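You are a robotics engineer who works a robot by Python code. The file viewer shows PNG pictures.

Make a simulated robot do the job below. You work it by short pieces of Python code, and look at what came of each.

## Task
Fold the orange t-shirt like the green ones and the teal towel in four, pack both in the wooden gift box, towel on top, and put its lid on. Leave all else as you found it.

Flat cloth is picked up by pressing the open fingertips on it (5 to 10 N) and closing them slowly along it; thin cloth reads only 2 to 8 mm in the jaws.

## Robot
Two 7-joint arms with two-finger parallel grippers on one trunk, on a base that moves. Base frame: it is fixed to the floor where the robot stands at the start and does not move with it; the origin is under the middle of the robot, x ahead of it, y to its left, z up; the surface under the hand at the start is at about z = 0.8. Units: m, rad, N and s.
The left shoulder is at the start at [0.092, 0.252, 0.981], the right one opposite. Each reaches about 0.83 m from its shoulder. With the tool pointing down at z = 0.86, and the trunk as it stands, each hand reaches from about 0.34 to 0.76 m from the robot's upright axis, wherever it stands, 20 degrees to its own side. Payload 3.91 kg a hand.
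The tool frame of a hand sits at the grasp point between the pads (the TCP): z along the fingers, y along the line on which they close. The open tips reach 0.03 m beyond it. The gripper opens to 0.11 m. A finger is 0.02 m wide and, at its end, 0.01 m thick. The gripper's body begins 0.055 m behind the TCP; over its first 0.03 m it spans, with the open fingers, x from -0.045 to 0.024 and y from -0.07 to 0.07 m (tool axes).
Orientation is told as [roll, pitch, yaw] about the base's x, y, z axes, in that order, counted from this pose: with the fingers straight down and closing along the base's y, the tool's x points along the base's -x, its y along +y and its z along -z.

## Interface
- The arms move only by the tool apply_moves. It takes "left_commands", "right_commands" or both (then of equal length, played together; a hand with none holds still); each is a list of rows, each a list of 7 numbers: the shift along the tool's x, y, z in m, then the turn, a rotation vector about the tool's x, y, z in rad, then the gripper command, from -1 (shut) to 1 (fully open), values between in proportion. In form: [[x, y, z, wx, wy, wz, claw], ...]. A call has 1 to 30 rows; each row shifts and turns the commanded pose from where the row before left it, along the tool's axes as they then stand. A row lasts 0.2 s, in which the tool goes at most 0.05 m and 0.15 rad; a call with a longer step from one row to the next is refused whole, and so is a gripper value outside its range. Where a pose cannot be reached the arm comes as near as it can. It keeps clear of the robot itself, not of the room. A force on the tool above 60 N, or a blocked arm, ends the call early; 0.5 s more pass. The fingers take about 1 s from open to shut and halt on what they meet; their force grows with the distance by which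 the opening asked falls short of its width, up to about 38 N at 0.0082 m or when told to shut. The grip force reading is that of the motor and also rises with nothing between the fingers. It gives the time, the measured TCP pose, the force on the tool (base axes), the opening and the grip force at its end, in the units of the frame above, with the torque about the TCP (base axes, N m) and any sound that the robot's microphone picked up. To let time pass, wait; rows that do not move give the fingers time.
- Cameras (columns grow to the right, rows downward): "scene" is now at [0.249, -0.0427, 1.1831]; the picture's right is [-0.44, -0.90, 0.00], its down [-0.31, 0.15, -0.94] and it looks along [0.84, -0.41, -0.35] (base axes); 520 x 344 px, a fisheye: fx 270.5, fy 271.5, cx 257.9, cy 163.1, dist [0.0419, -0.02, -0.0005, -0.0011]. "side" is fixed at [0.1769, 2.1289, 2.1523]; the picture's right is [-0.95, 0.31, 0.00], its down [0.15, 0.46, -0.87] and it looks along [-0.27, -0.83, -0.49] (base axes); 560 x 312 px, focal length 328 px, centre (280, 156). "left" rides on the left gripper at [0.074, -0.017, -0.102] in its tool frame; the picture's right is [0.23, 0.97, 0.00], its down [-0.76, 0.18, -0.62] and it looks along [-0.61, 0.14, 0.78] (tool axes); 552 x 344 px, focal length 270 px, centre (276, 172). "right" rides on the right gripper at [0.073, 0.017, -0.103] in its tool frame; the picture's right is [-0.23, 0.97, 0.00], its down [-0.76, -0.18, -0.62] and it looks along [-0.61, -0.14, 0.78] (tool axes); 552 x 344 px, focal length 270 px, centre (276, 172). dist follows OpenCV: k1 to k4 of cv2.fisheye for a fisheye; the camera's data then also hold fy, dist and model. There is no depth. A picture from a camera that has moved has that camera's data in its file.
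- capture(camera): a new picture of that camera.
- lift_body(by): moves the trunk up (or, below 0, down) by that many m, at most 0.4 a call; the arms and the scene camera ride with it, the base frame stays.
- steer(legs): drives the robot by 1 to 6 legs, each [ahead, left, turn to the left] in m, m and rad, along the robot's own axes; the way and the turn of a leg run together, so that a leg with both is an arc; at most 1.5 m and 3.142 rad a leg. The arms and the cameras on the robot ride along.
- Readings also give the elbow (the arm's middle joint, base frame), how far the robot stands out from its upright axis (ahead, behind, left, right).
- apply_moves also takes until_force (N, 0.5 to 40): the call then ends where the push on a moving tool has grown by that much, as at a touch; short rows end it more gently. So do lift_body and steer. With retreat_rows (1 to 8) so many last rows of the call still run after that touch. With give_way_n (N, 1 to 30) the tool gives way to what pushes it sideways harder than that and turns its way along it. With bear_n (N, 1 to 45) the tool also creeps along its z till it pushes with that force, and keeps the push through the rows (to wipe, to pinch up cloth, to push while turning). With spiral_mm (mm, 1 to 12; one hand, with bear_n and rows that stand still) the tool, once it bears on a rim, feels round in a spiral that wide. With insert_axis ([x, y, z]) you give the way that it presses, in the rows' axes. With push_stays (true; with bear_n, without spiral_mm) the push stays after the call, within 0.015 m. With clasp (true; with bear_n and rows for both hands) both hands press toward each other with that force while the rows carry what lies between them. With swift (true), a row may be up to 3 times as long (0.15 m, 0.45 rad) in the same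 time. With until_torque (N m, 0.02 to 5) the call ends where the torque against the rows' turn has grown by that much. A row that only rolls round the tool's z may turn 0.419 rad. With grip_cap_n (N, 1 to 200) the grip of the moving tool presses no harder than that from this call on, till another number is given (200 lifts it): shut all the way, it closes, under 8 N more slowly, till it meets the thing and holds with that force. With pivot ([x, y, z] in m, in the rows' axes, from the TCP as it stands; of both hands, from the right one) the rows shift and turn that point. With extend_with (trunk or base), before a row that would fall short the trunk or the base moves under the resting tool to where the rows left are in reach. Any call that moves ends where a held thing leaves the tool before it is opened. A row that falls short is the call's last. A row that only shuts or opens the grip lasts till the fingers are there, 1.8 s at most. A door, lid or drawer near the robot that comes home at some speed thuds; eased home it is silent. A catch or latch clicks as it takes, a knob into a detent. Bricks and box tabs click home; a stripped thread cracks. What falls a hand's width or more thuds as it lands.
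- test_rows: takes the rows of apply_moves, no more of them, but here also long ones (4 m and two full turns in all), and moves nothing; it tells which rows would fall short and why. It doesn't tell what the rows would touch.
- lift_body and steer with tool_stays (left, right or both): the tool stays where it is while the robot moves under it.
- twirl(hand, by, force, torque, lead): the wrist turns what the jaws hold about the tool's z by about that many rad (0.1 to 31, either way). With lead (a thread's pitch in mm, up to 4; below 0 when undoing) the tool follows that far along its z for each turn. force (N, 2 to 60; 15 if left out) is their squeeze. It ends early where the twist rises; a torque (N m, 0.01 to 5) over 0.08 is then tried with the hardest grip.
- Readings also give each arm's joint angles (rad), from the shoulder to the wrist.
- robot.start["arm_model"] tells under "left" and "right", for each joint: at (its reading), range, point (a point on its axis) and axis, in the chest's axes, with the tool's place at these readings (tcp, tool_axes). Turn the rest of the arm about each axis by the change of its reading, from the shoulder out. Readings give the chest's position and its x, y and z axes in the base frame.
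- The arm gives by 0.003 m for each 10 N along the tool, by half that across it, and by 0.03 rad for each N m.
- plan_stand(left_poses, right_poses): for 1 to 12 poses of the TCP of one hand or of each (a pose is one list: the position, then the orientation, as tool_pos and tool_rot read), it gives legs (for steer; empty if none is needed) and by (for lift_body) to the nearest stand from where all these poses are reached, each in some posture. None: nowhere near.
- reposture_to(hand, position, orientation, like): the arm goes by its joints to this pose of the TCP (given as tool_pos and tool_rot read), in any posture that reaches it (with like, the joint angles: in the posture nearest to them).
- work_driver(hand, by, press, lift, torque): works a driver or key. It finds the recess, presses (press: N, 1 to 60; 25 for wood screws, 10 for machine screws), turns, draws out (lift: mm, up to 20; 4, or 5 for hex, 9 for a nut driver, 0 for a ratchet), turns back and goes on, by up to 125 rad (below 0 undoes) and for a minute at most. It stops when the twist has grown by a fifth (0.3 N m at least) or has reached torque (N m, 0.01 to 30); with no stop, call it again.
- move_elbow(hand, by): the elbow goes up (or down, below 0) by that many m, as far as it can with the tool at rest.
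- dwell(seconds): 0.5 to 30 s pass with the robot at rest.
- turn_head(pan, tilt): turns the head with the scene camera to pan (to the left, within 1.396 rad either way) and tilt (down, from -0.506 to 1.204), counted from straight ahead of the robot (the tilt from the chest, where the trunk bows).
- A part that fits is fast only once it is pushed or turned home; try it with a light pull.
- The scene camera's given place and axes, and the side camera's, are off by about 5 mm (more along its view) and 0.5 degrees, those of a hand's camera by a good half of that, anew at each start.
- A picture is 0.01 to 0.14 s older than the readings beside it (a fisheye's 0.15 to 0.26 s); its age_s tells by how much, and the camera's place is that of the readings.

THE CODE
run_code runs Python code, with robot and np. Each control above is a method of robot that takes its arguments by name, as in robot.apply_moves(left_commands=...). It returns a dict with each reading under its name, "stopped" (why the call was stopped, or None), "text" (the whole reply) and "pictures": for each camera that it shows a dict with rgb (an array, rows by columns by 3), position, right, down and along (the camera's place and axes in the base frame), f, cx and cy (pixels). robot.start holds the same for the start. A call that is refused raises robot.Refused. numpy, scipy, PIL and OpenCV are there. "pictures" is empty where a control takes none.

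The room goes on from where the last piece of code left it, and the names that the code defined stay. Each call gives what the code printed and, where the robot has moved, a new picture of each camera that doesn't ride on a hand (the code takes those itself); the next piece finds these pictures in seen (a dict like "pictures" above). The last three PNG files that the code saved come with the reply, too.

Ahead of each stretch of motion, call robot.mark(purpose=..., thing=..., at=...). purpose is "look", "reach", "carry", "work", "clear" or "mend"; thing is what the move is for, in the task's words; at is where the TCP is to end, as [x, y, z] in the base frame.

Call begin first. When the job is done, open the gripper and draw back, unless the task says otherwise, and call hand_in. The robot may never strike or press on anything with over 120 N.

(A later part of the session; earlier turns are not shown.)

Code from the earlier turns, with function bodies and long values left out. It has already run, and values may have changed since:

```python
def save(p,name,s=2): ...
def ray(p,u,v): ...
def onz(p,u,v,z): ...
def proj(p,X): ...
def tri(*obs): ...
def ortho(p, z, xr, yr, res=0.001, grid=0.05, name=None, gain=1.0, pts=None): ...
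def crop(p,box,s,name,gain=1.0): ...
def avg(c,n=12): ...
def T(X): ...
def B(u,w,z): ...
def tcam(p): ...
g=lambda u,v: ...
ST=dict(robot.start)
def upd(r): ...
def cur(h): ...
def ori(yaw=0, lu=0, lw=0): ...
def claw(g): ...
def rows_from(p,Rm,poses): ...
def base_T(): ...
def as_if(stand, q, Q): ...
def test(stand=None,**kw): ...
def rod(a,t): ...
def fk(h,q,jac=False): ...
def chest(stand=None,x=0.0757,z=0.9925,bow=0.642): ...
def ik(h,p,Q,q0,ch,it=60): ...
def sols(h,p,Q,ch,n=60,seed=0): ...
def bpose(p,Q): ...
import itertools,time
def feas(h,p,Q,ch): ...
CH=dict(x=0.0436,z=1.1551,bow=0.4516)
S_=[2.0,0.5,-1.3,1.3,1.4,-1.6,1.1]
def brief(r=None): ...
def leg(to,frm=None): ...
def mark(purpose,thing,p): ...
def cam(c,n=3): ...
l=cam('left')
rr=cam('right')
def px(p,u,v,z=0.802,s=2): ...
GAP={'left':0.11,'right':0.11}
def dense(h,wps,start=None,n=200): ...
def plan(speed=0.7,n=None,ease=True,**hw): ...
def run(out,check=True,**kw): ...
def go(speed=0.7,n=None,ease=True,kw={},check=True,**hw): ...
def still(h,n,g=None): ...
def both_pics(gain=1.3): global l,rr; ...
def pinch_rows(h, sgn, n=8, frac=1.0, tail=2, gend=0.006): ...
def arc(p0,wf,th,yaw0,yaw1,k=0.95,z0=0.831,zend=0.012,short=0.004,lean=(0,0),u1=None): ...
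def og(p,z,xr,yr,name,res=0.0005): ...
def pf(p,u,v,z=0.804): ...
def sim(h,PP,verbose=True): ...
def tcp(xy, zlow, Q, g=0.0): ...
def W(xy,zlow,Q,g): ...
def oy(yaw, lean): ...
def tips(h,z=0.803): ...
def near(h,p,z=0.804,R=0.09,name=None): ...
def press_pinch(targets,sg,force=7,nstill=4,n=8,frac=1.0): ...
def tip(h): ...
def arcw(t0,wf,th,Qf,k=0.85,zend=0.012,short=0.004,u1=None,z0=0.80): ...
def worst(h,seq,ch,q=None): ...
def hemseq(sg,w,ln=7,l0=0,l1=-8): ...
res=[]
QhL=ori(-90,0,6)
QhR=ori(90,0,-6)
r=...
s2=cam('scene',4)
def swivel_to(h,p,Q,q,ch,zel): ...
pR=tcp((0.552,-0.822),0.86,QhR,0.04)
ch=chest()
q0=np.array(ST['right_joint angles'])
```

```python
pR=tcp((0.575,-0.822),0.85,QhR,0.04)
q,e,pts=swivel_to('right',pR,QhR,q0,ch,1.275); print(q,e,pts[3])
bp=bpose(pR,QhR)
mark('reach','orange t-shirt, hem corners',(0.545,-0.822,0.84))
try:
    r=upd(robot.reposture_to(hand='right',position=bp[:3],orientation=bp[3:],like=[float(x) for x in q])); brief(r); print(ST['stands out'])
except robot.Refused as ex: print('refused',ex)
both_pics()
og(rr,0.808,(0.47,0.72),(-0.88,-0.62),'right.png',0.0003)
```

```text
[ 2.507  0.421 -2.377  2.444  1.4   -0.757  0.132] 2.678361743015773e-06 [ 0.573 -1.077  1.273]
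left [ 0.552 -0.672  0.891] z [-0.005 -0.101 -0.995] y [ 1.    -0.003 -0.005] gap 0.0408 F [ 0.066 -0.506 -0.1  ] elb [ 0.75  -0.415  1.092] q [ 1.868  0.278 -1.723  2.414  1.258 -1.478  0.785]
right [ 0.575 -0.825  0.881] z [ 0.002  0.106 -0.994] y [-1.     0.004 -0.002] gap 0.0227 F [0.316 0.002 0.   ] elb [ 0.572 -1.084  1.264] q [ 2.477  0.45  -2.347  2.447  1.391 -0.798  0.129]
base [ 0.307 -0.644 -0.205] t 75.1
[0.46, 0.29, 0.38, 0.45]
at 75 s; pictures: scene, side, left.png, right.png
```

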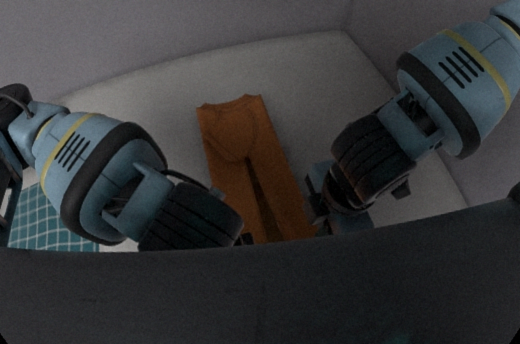

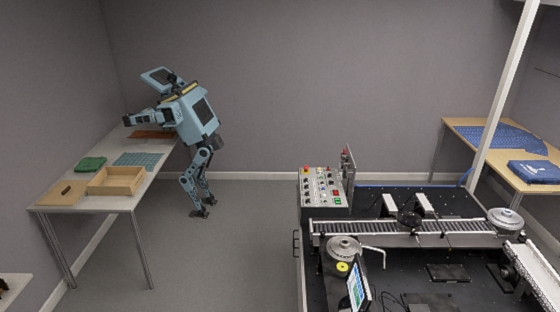

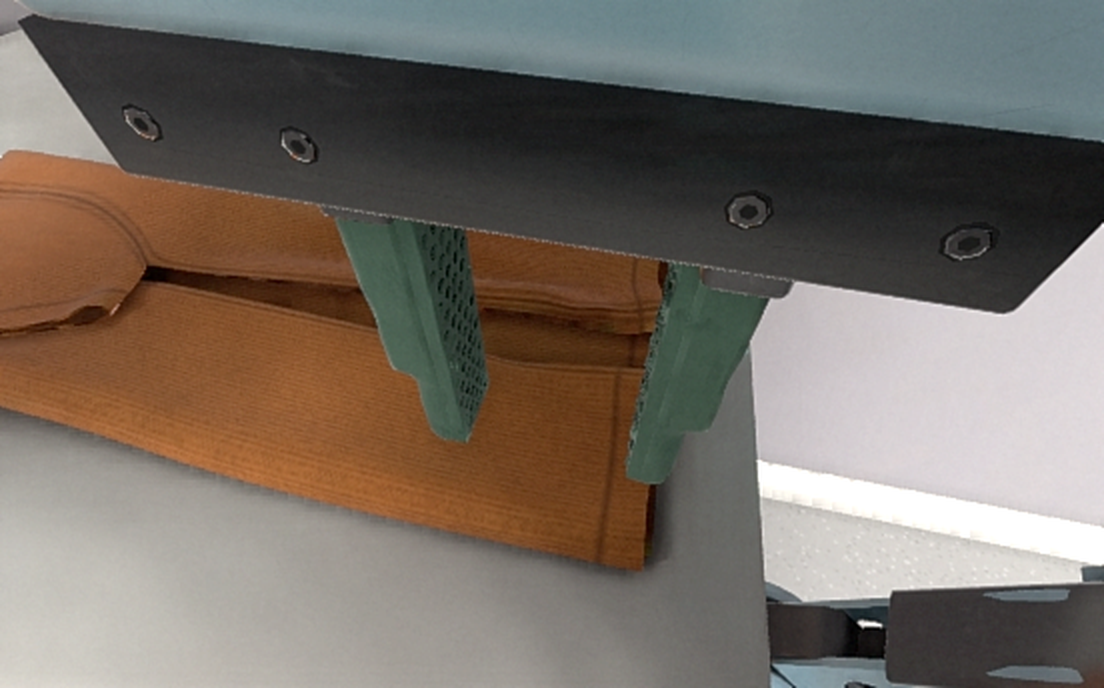

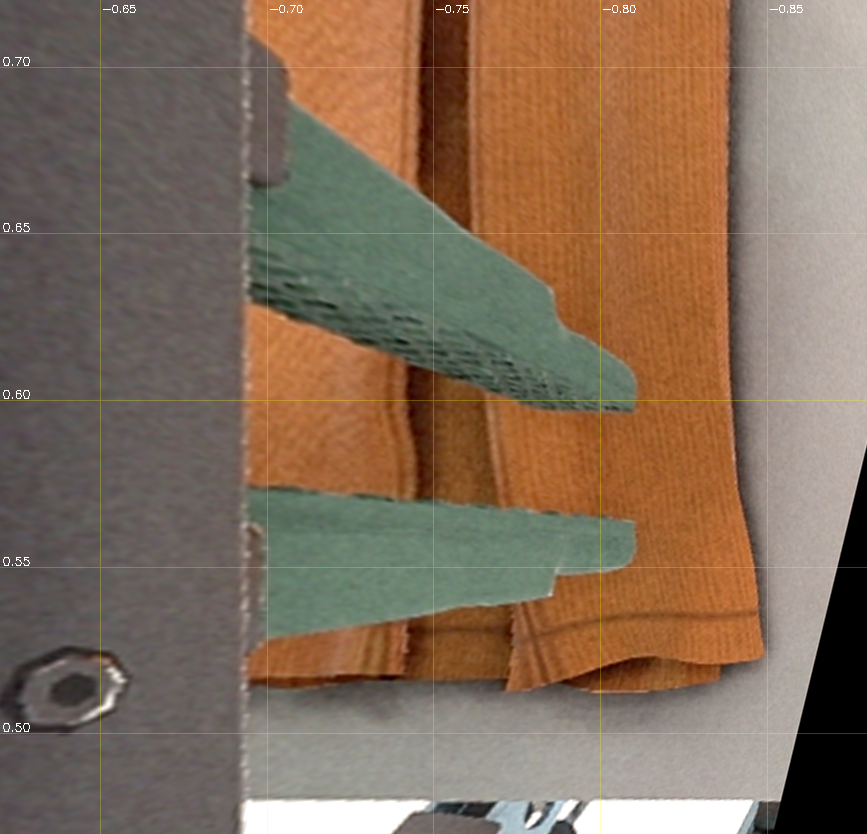

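```python
def arcu(t0,uf,th,Qf,k=0.8,zend=0.02,short=0.004,w1=None,z0=0.80):
    r=t0[0]-uf; out=[]
    for t in th:
        a=np.radians(t); f=t/180; r2=r-np.sign(r)*short*f
        w=t0[1] if w1 is None else t0[1]+(w1-t0[1])*f
        out.append(W((uf+r2*np.cos(a),w),z0+k*abs(r)*np.sin(a)+zend*min(1,f*2),Qf(f),0))
    return out
hl=(0.546,-0.69); hr=(0.548,-0.816)
th=[15,35,55,75,95,115,135,155,180]
tl=[W(hl,0.815,QhL,0.04),W(hl,0.80,QhL,0.04)]+arcu((0.563,-0.69),0.738,th,lambda f:QhL)+[W((0.96,-0.69),0.815,ori(-90,-8,6),0.02)]
tr=[W(hr,0.815,QhR,0.04),W(hr,0.80,QhR,0.04)]+arcu((0.565,-0.816),0.738,th,lambda f:QhR)+[W((0.96,-0.816),0.815,ori(90,-8,-6),0.02)]
t=test(left=tl,right=tr)['text']; print(t)
if 'every' in t:
    r=go(speed=0.5,left=[W(hl,0.815,QhL,0.04)],right=[W((0.558,-0.818),0.828,QhR,0.038),W(hr,0.815,QhR,0.04)])
    both_pics(); near('left',l,0.808); near('right',rr,0.808)
```

```text
every row is in reach
left [ 0.546 -0.686  0.845] z [ 0.002 -0.11  -0.994] y [ 1.    -0.002  0.002] gap 0.0408 F [ 0.002 -0.316  0.3  ] elb [ 0.742 -0.43   1.06 ] q [ 1.785  0.229 -1.822  2.34   1.114 -1.443  0.791]
right [ 0.548 -0.818  0.846] z [-0.002  0.103 -0.995] y [-1.    -0.001  0.002] gap 0.0392 F [ 0.125  0.254 -0.1  ] elb [ 0.583 -1.101  1.193] q [ 2.241  0.499 -2.264  2.484  1.176 -0.967  0.248]
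base [ 0.307 -0.644 -0.205] t 76.4
   left joints allow a turn about the tool's z of [4.189, -2.618]
   right joints allow a turn about the tool's z of [2.967, -3.491]
at 76 s; pictures: scene, side, left.png, right.png
```

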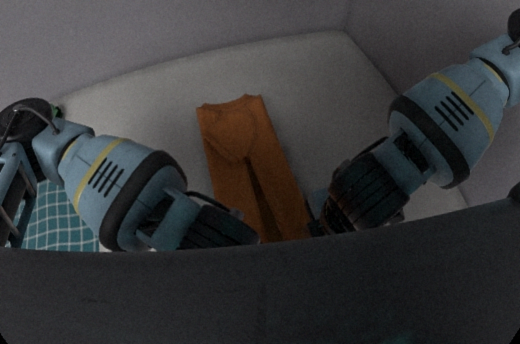

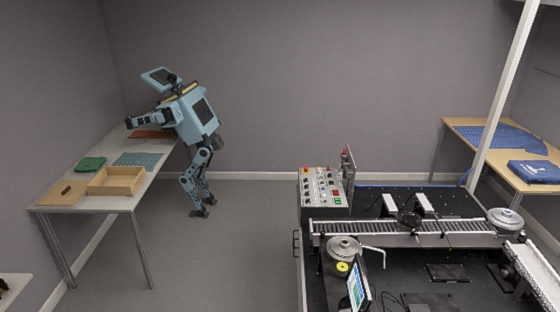

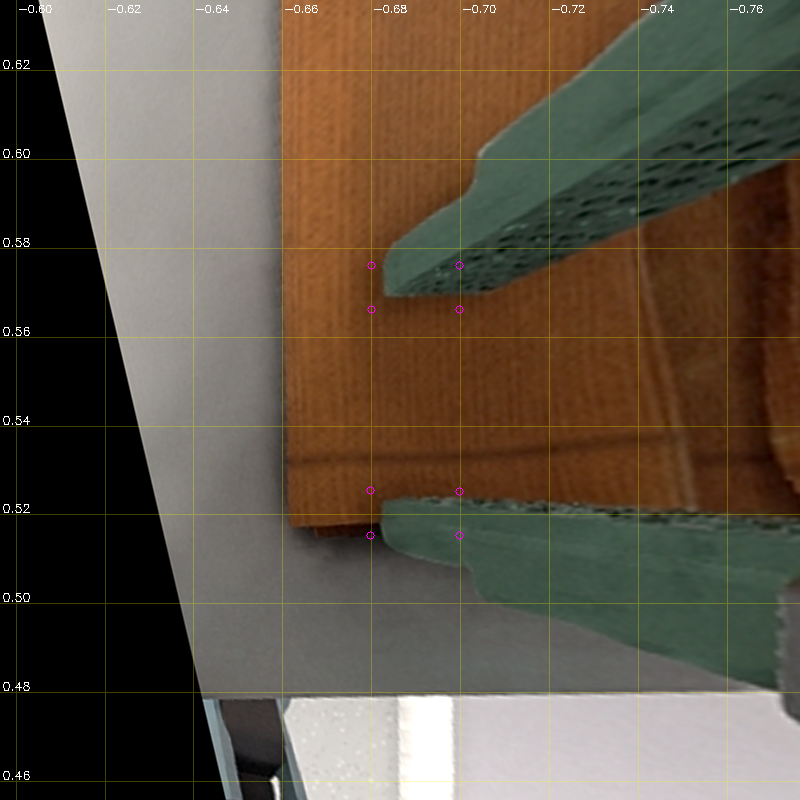

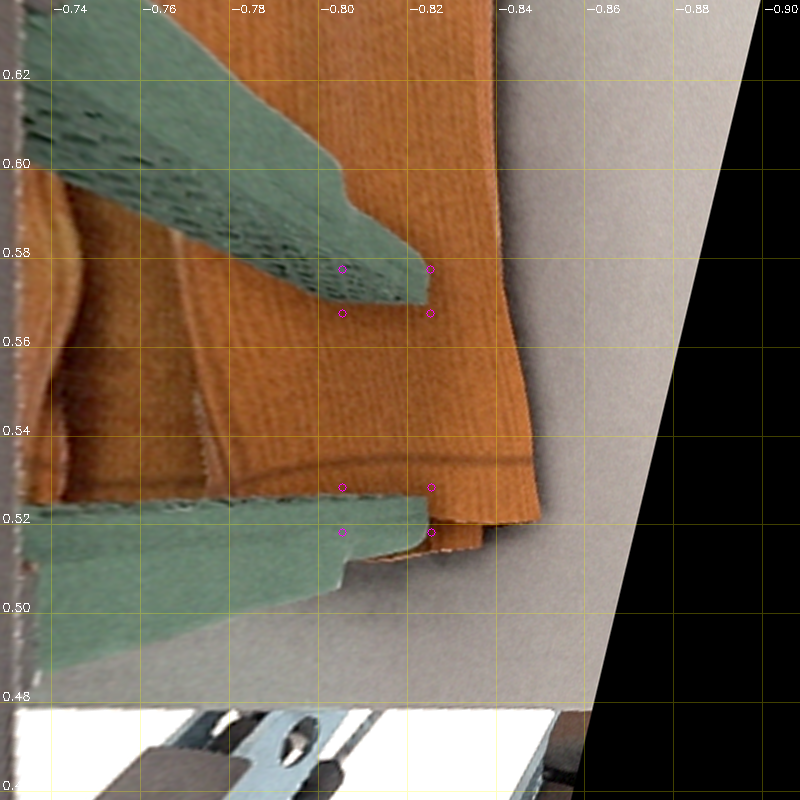

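```python
mark('work','orange t-shirt, hem corners',(0.548,-0.818,0.832))
pl,Ql=cur('left'); pr,Qr=cur('right')
cm={'left_commands':rows_from(pl,Ql,[(pl+[0.002,0.002,-0.005],QhL,0.04)])+still('left',4),'right_commands':rows_from(pr,Qr,[(pr+[0.002,-0.001,-0.006],QhR,0.04)])+still('right',4)}
r=upd(robot.apply_moves(**cm,bear_n=8)); brief(r); print(ST['stands out'])
```

```text
left [ 0.548 -0.685  0.833] z [-0.002 -0.103 -0.995] y [ 1.     0.001 -0.002] gap 0.0397 F [0.469 0.794 6.5  ] elb [ 0.741 -0.427  1.054] q [ 1.766  0.236 -1.845  2.32   1.091 -1.431  0.777]
right [ 0.55  -0.819  0.832] z [-0.     0.101 -0.995] y [-1.    -0.003  0.   ] gap 0.0392 F [ 0.352 -0.725  8.3  ] elb [ 0.586 -1.1    1.181] q [ 2.201  0.492 -2.283  2.456  1.129 -0.963  0.251]
base [ 0.307 -0.644 -0.205] t 77.5
   left_mean force [0.15, -0.01, 2.74]
   right_mean force [0.21, -0.1, 1.91]
   left joints allow a turn about the tool's z of [4.014, -2.618]
   right joints allow a turn about the tool's z of [2.967, -3.491]
[0.46, 0.29, 0.37, 0.46]
at 78 s; pictures: scene, side
```

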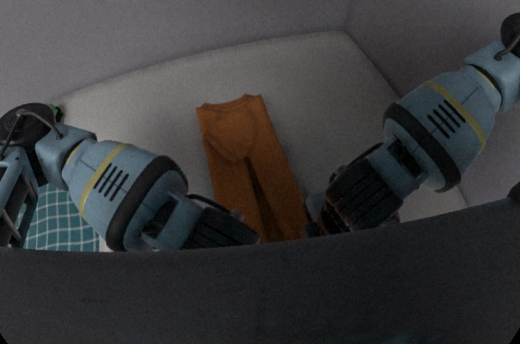

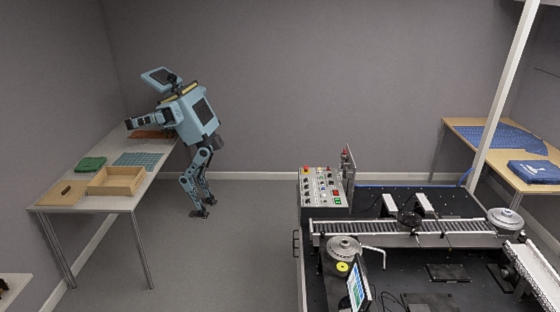

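```python
r=upd(robot.apply_moves(left_commands=pinch_rows('left',1,gend=0.008),right_commands=pinch_rows('right',-1,gend=0.008),bear_n=8)); GAP.update(left=0,right=0); brief(r)
both_pics()
s2=cam('scene',4); save(np.clip(s2['rgb']*1.8,0,255).astype(np.uint8),'scene.png',2)
```

```text
left [ 0.563 -0.686  0.833] z [-0.007 -0.108 -0.994] y [ 1.     0.001 -0.007] gap 0.007 F [-2.276 -0.141  7.8  ] elb [ 0.742 -0.415  1.058] q [ 1.777  0.271 -1.833  2.295  1.11  -1.403  0.717]
right [ 0.565 -0.818  0.832] z [ 0.002  0.106 -0.994] y [-1.     0.    -0.002] gap 0.007 F [-1.17   0.024  7.9  ] elb [ 0.585 -1.1    1.184] q [ 2.211  0.494 -2.272  2.412  1.176 -0.942  0.195]
base [ 0.307 -0.644 -0.205] t 84.5
   left_mean force [-2.2, 0.54, 7.91]
   right_mean force [-1.16, 0.4, 7.97]
   left joints allow a turn about the tool's z of [4.014, -2.618]
   right joints allow a turn about the tool's z of [3.142, -3.316]
at 85 s; pictures: scene, side, left.png, right.png, scene.png
```

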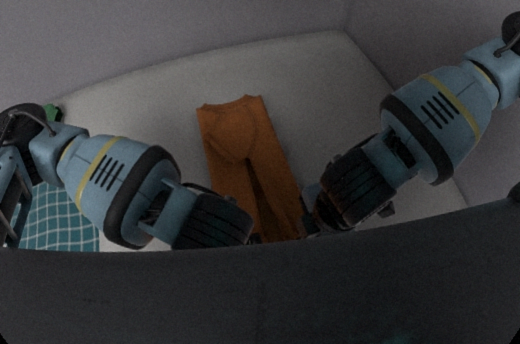

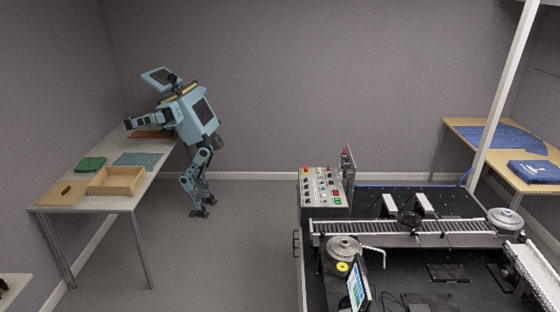

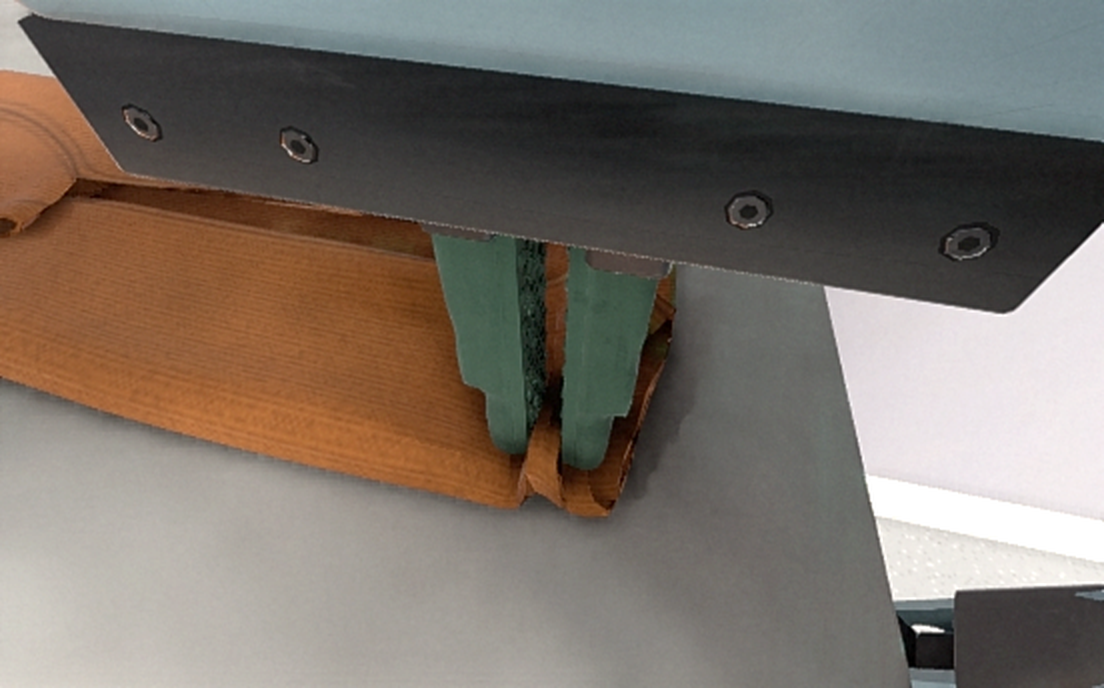

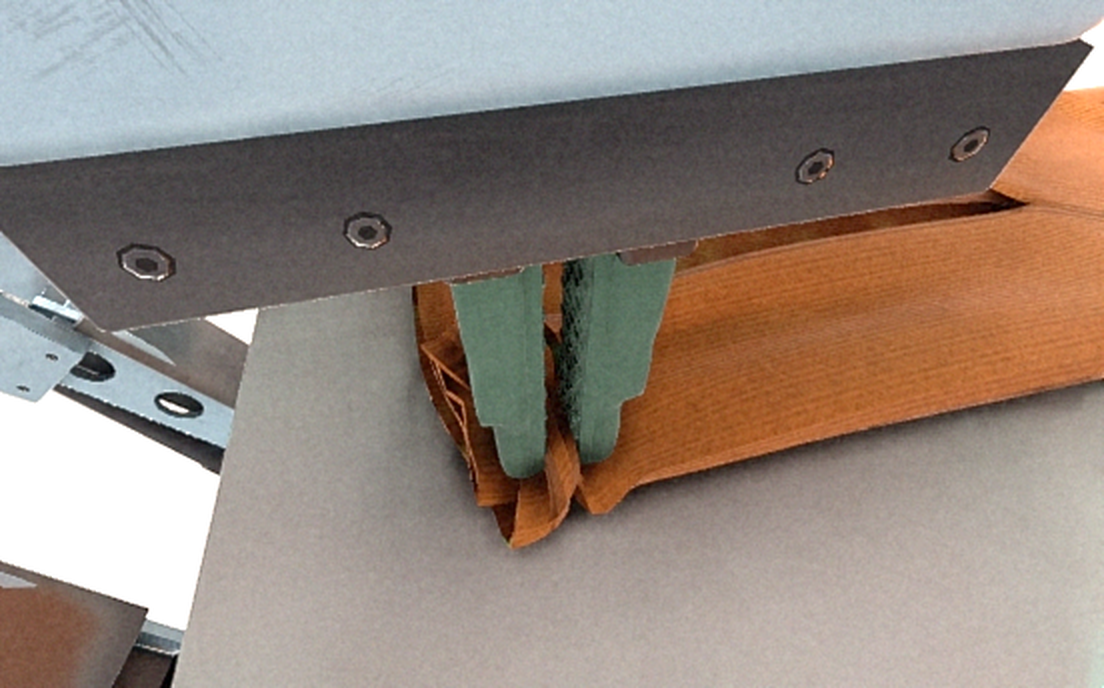

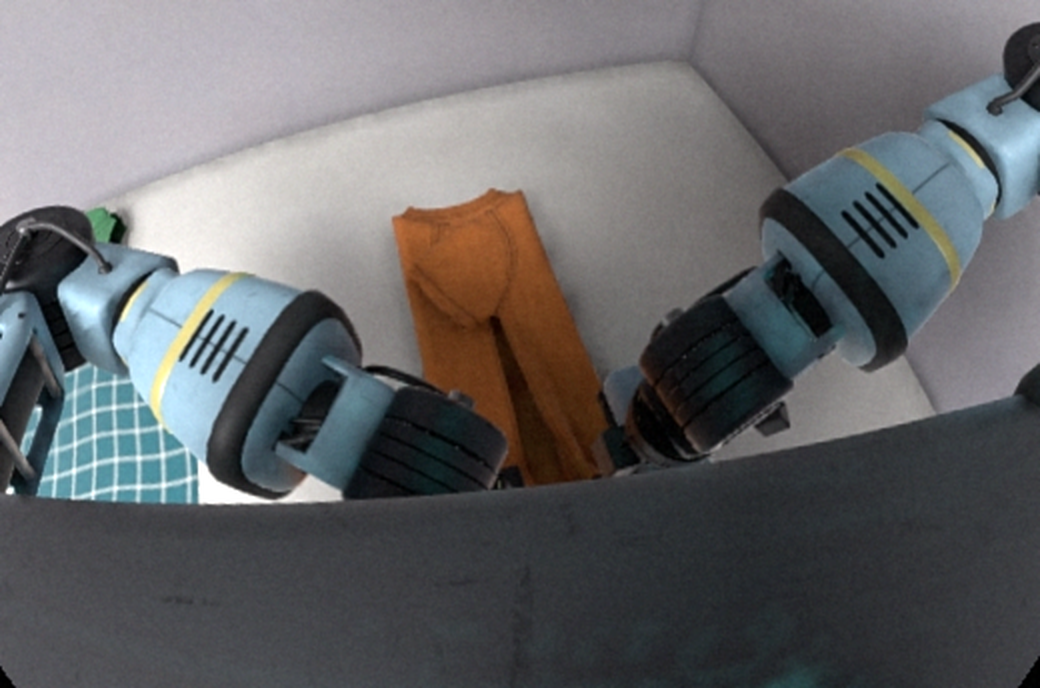

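```python
mark('work','orange t-shirt, fold the hem up to the shoulders',(0.905,-0.816,0.852))
tL0=tip('left').copy(); tR0=tip('right').copy(); UF=0.738
def harc(th): return (arcu(tL0,UF,th,lambda f:QhL,k=0.78,zend=0.022,w1=-0.692,z0=0.801),arcu(tR0,UF,th,lambda f:QhR,k=0.78,zend=0.022,w1=-0.817,z0=0.801))
aL,aR=harc([25,45,65,85])
r=go(speed=0.6,left=aL,right=aR)
both_pics()
s2=cam('scene',4); save(np.clip(s2['rgb']*1.8,0,255).astype(np.uint8),'scene.png',2)
```

```text
left [ 0.724 -0.687  0.986] z [ 0.002 -0.101 -0.995] y [1.    0.002 0.002] gap 0.0065 F [-0.28  -0.729 -0.1  ] elb [ 0.75  -0.361  1.156] q [ 2.044  0.443 -1.508  1.99   1.599 -1.531  0.185]
right [ 0.724 -0.819  0.983] z [-0.002  0.102 -0.995] y [-1.    -0.005  0.001] gap 0.0057 F [-0.032  0.095 -0.3  ] elb [ 0.571 -1.095  1.248] q [ 2.395  0.501 -1.937  1.932  1.871 -1.204 -0.461]
base [ 0.307 -0.644 -0.205] t 87.2
   left joints allow a turn about the tool's z of [3.142, -2.793]
   right joints allow a turn about the tool's z of [3.84, -2.618]
at 88 s; pictures: scene, side, left.png, right.png, scene.png
```

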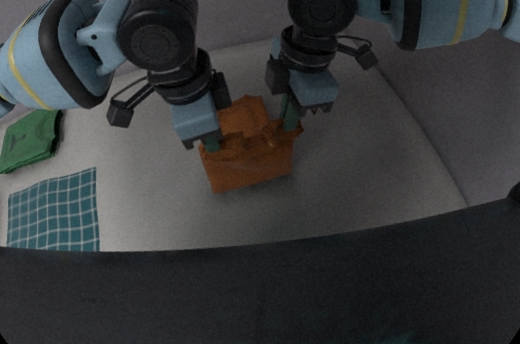

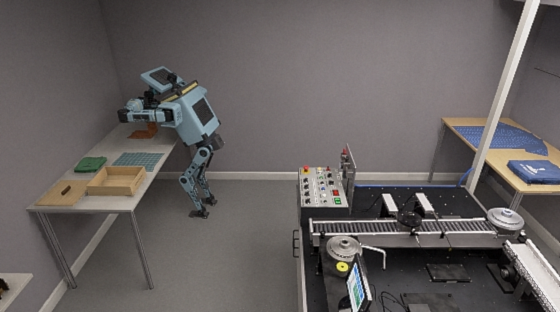

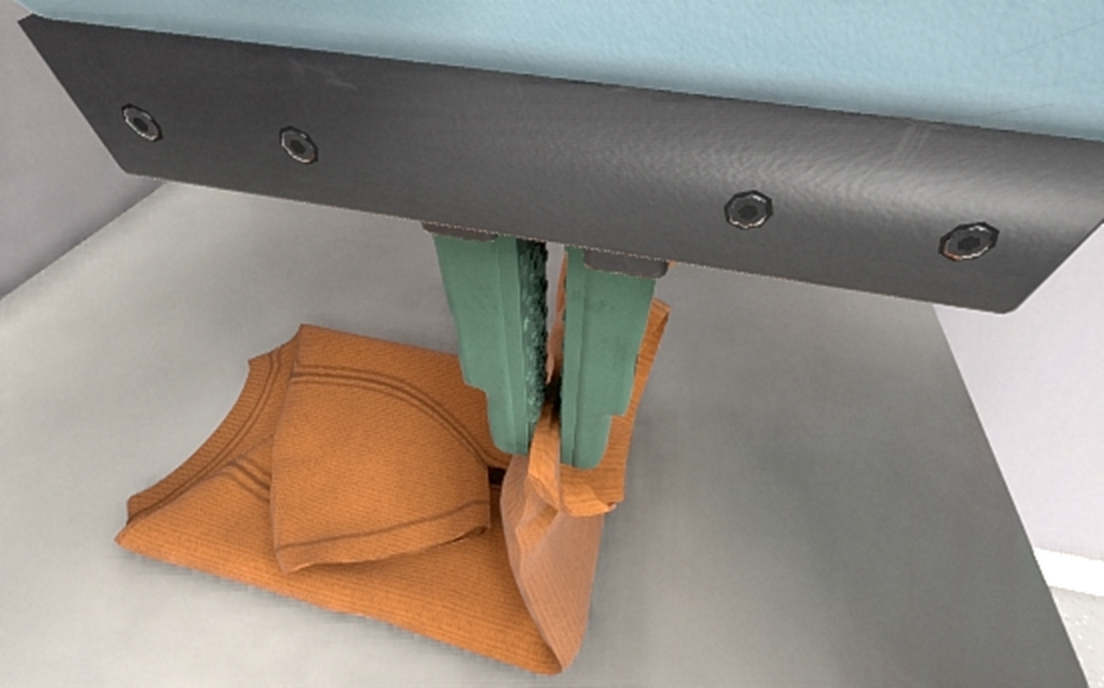

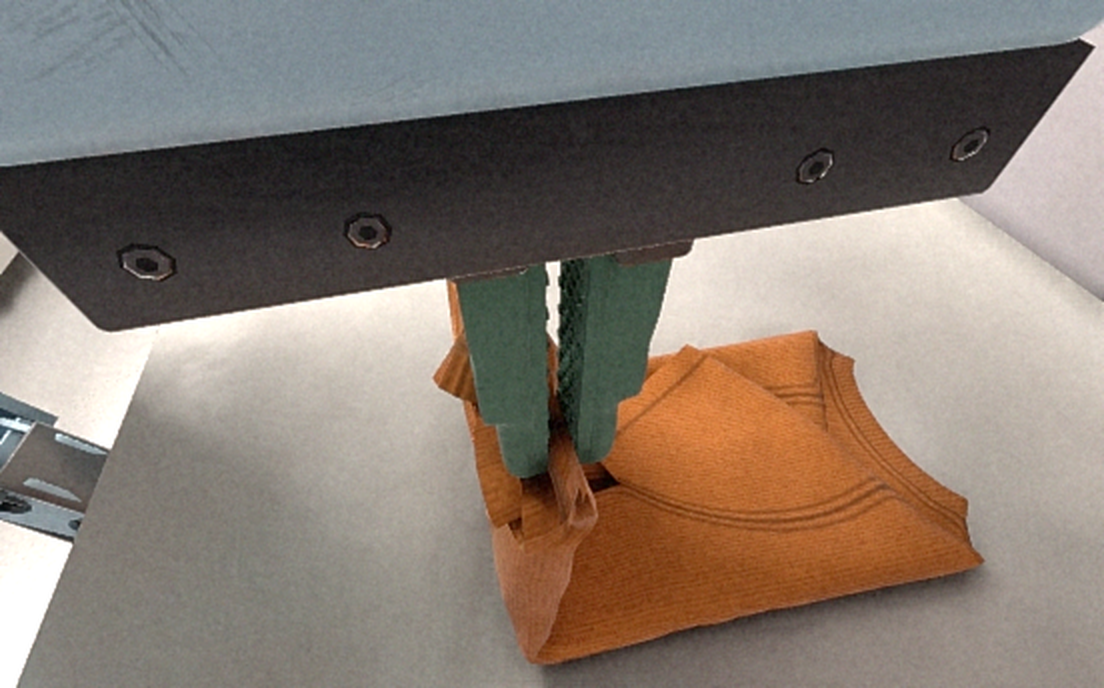

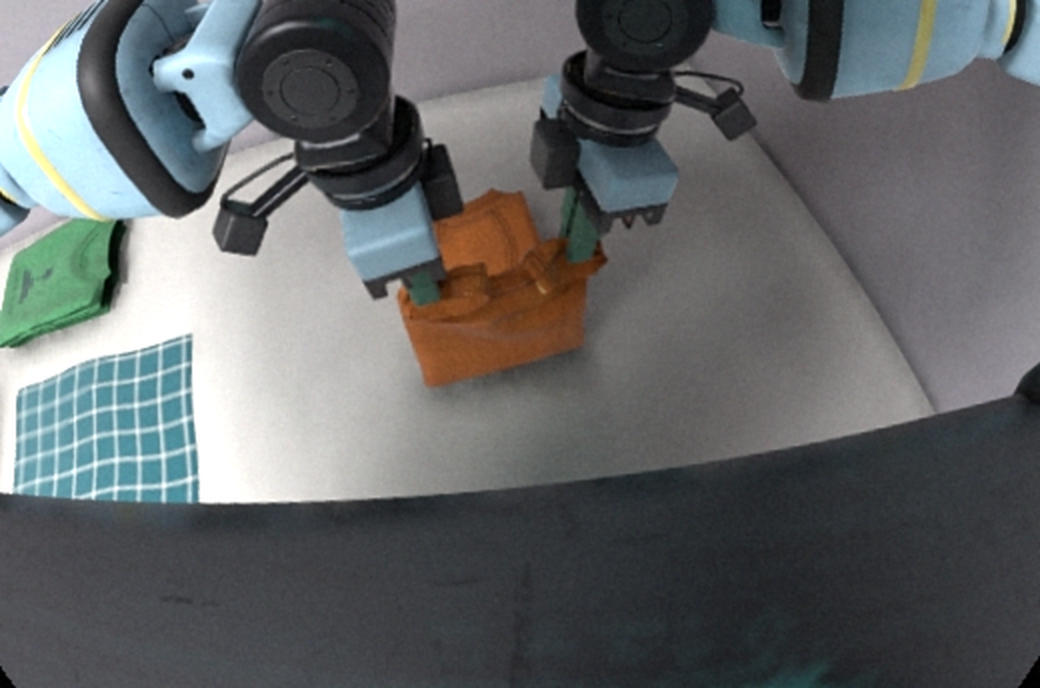

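```python
print(pf(l,115,542,.806),pf(l,300,325,.806),pf(rr,985,562,.806),pf(rr,817,332,.806),pf(rr,968,500,.804))
UF=0.737
aL,aR=harc([105,125,145,163,180])
r=go(speed=0.55,left=aL,right=aR)
both_pics()
s2=cam('scene',4); save(np.clip(s2['rgb']*1.8,0,255).astype(np.uint8),'scene.png',2)
```

```text
[ 0.947 -0.67   0.806] [ 0.943 -0.838  0.806] [ 0.934 -0.843  0.806] [ 0.944 -0.678  0.806] [ 0.952 -0.812  0.804]
left [ 0.907 -0.689  0.855] z [ 0.007 -0.106 -0.994] y [1.    0.001 0.007] gap 0.0065 F [-0.125 -0.254  0.6  ] elb [ 0.749 -0.406  1.086] q [ 1.84   0.304 -1.585  1.216  1.47  -1.346 -0.449]
right [ 0.905 -0.821  0.854] z [ 0.     0.103 -0.995] y [-1.     0.004  0.   ] gap 0.0057 F [0.06  0.443 0.1  ] elb [ 0.642 -0.977  1.129] q [ 2.002  0.101 -1.939  0.915  1.878 -1.213 -1.019]
base [ 0.307 -0.644 -0.205] t 90.6
   left joints allow a turn about the tool's z of [2.443, -3.491]
   right joints allow a turn about the tool's z of [4.189, -1.92]
at 91 s; pictures: scene, side, left.png, right.png, scene.png
```

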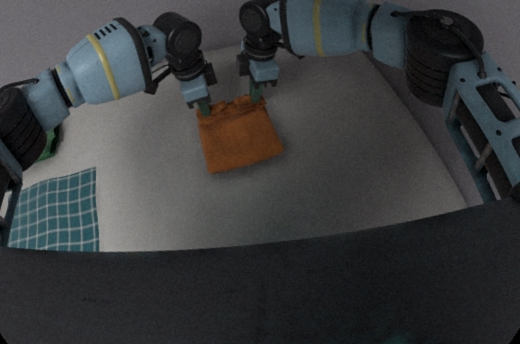

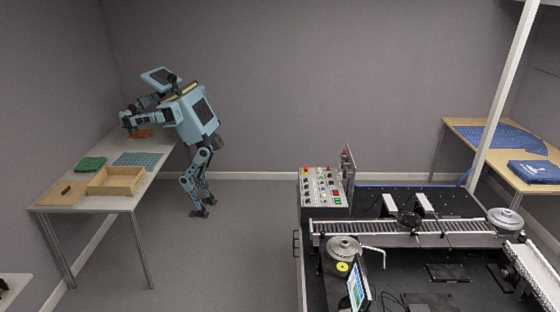

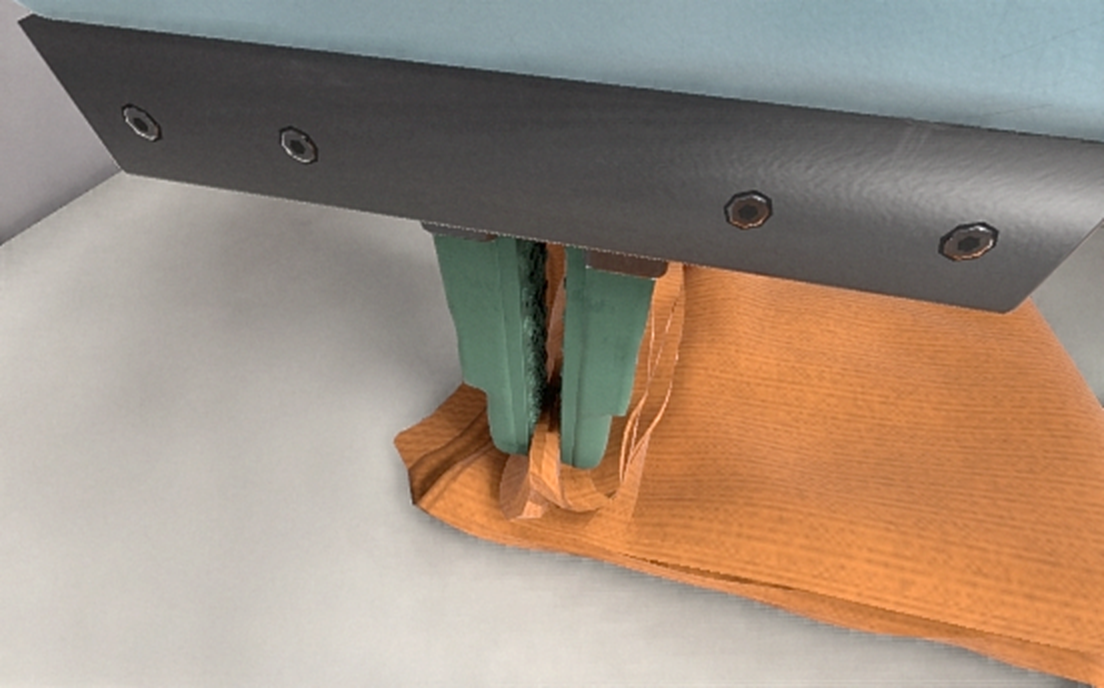

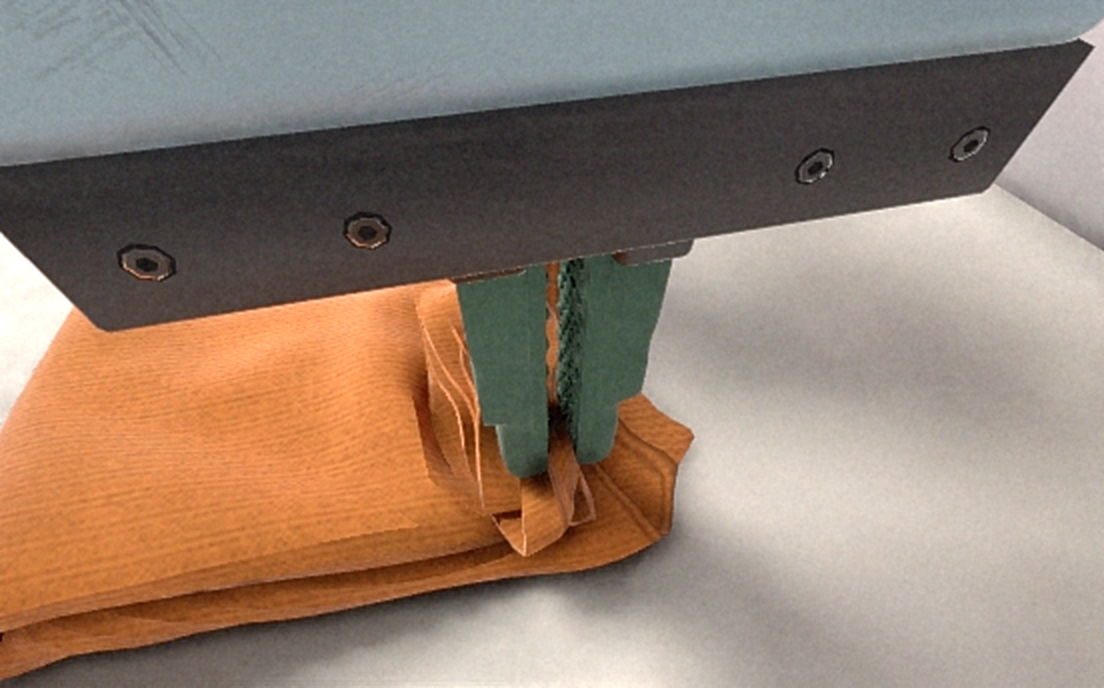

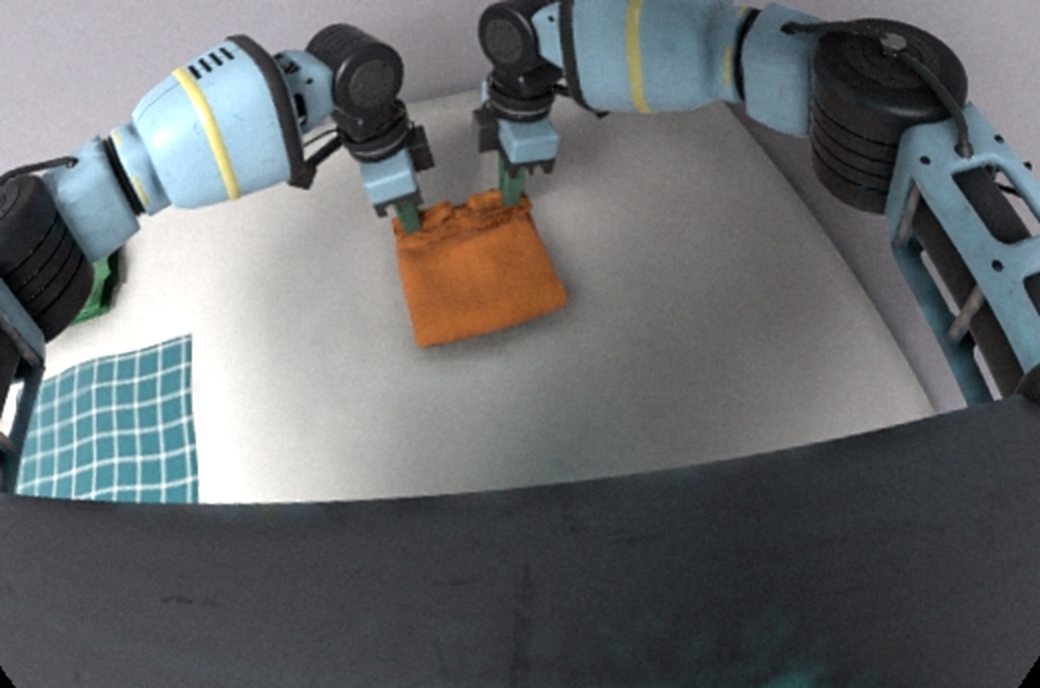

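```python
mark('clear','orange t-shirt',(0.93,-0.82,0.92))
def rel(w,sg,dz=0):
    Q=lambda lu:ori(-90*sg,lu,6*sg)
    return [W((0.916,w),0.8215+dz,Q(0),0.026),W((0.945,w),0.817+dz,Q(-5),0.026),W((0.98,w),0.814+dz,Q(-12),0.026),W((0.955,w+0.005*sg),0.885,Q(-10),0.03)]
r=go(n=18,ease=False,left=rel(-0.692,1),right=rel(-0.817,-1,-0.002))
both_pics()
s2=cam('scene',4); save(np.clip(s2['rgb']*1.8,0,255).astype(np.uint8),'scene.png',2)
```

```text
left [ 0.95  -0.685  0.919] z [ 0.176 -0.098 -0.979] y [0.984 0.007 0.176] gap 0.0289 F [ 0.35  -0.409 -0.2  ] elb [ 0.753 -0.405  1.125] q [ 1.957  0.312 -1.592  1.215  1.408 -1.344 -0.445]
right [ 0.95  -0.825  0.919] z [ 0.171  0.103 -0.98 ] y [-0.985  0.01  -0.171] gap 0.0289 F [ 0.22   0.286 -0.3  ] elb [ 0.643 -0.975  1.162] q [ 2.096  0.094 -1.916  0.881  1.85  -1.159 -1.031]
base [ 0.307 -0.644 -0.205] t 94.8
   left joints allow a turn about the tool's z of [2.443, -3.491]
   right joints allow a turn about the tool's z of [4.189, -1.92]
at 95 s; pictures: scene, side, left.png, right.png, scene.png
```

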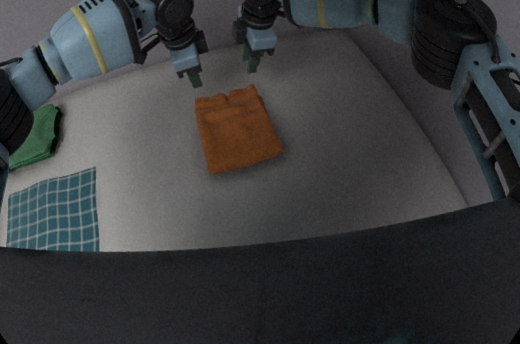

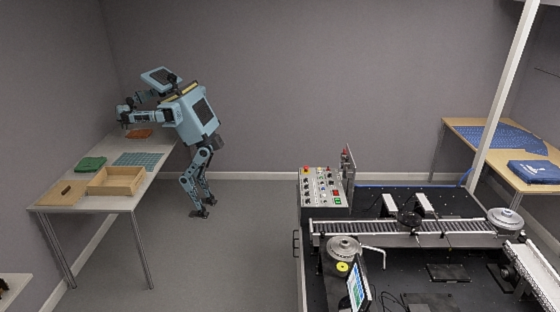

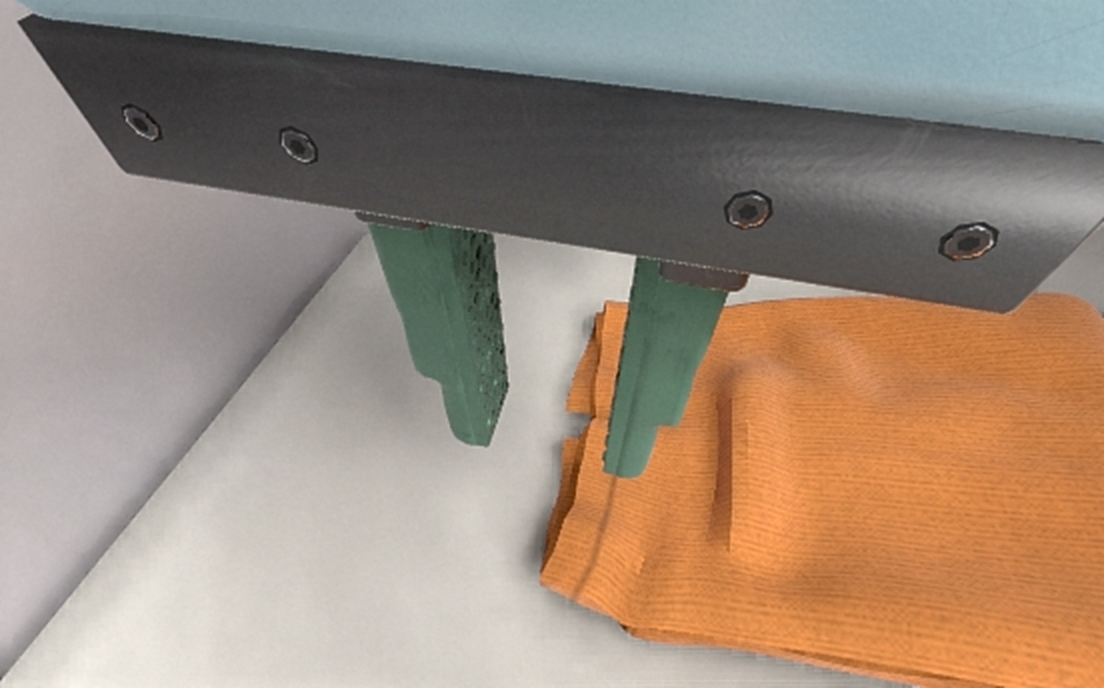

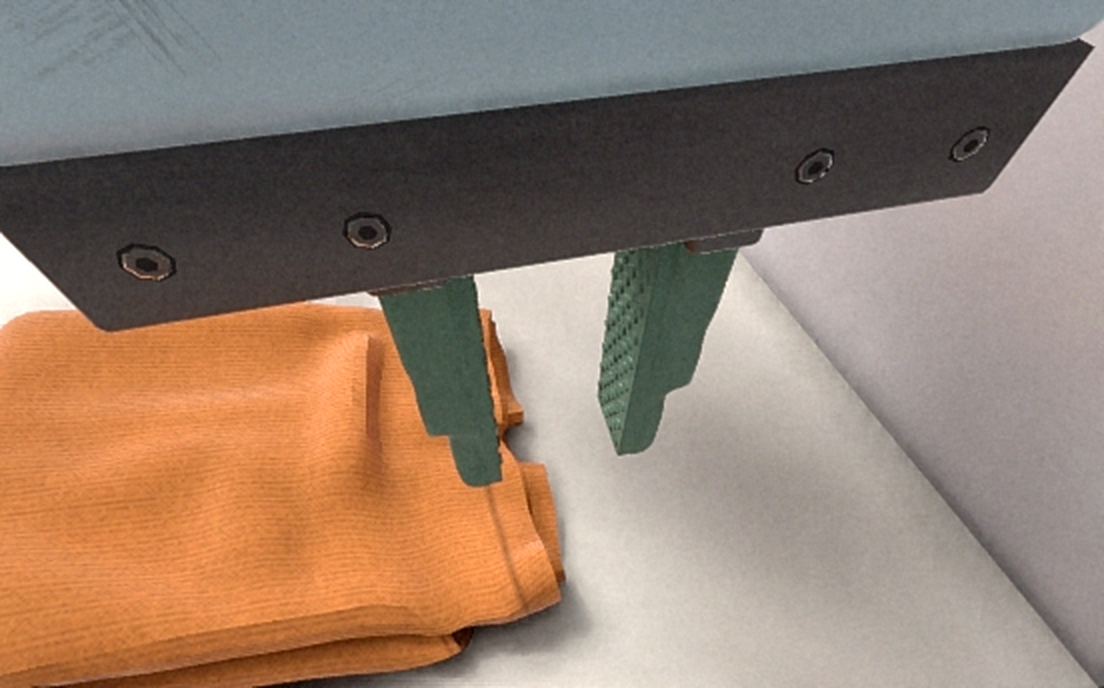

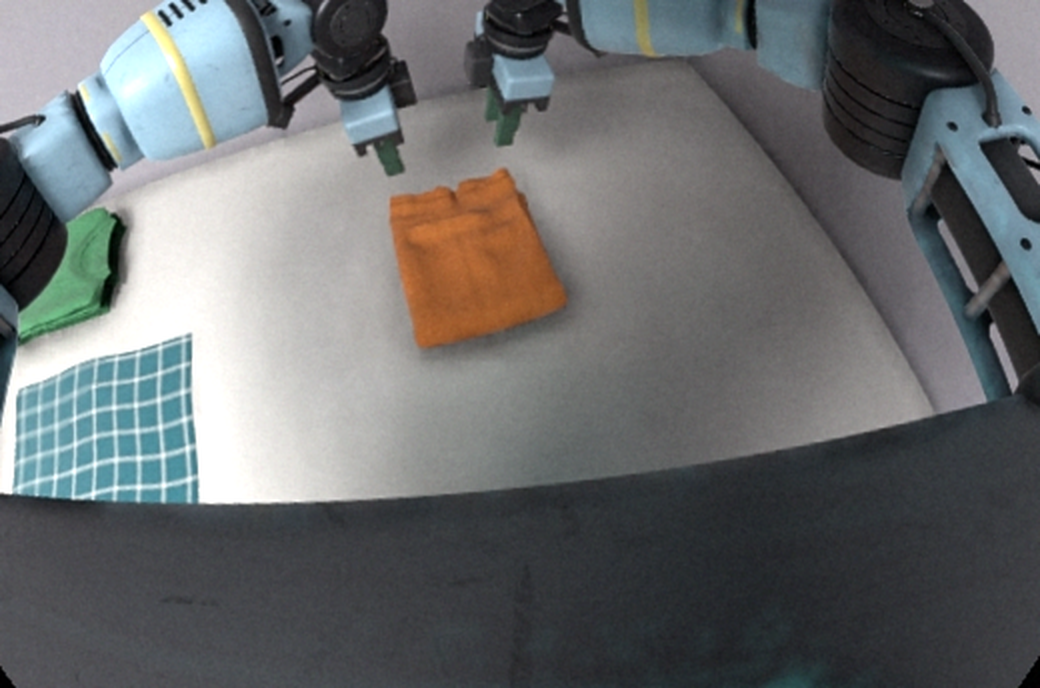

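```python
s2=cam('scene',12)
og(s2,0.812,(0.45,1.2),(-0.95,0.0),'scene.png',0.0008)
og(l,0.81,(0.75,1.05),(-0.9,-0.6),'left.png',0.0004); og(rr,0.81,(0.75,1.05),(-0.9,-0.6),'right.png',0.0004)
```

```text
at 95 s; pictures: scene.png, left.png, right.png
```

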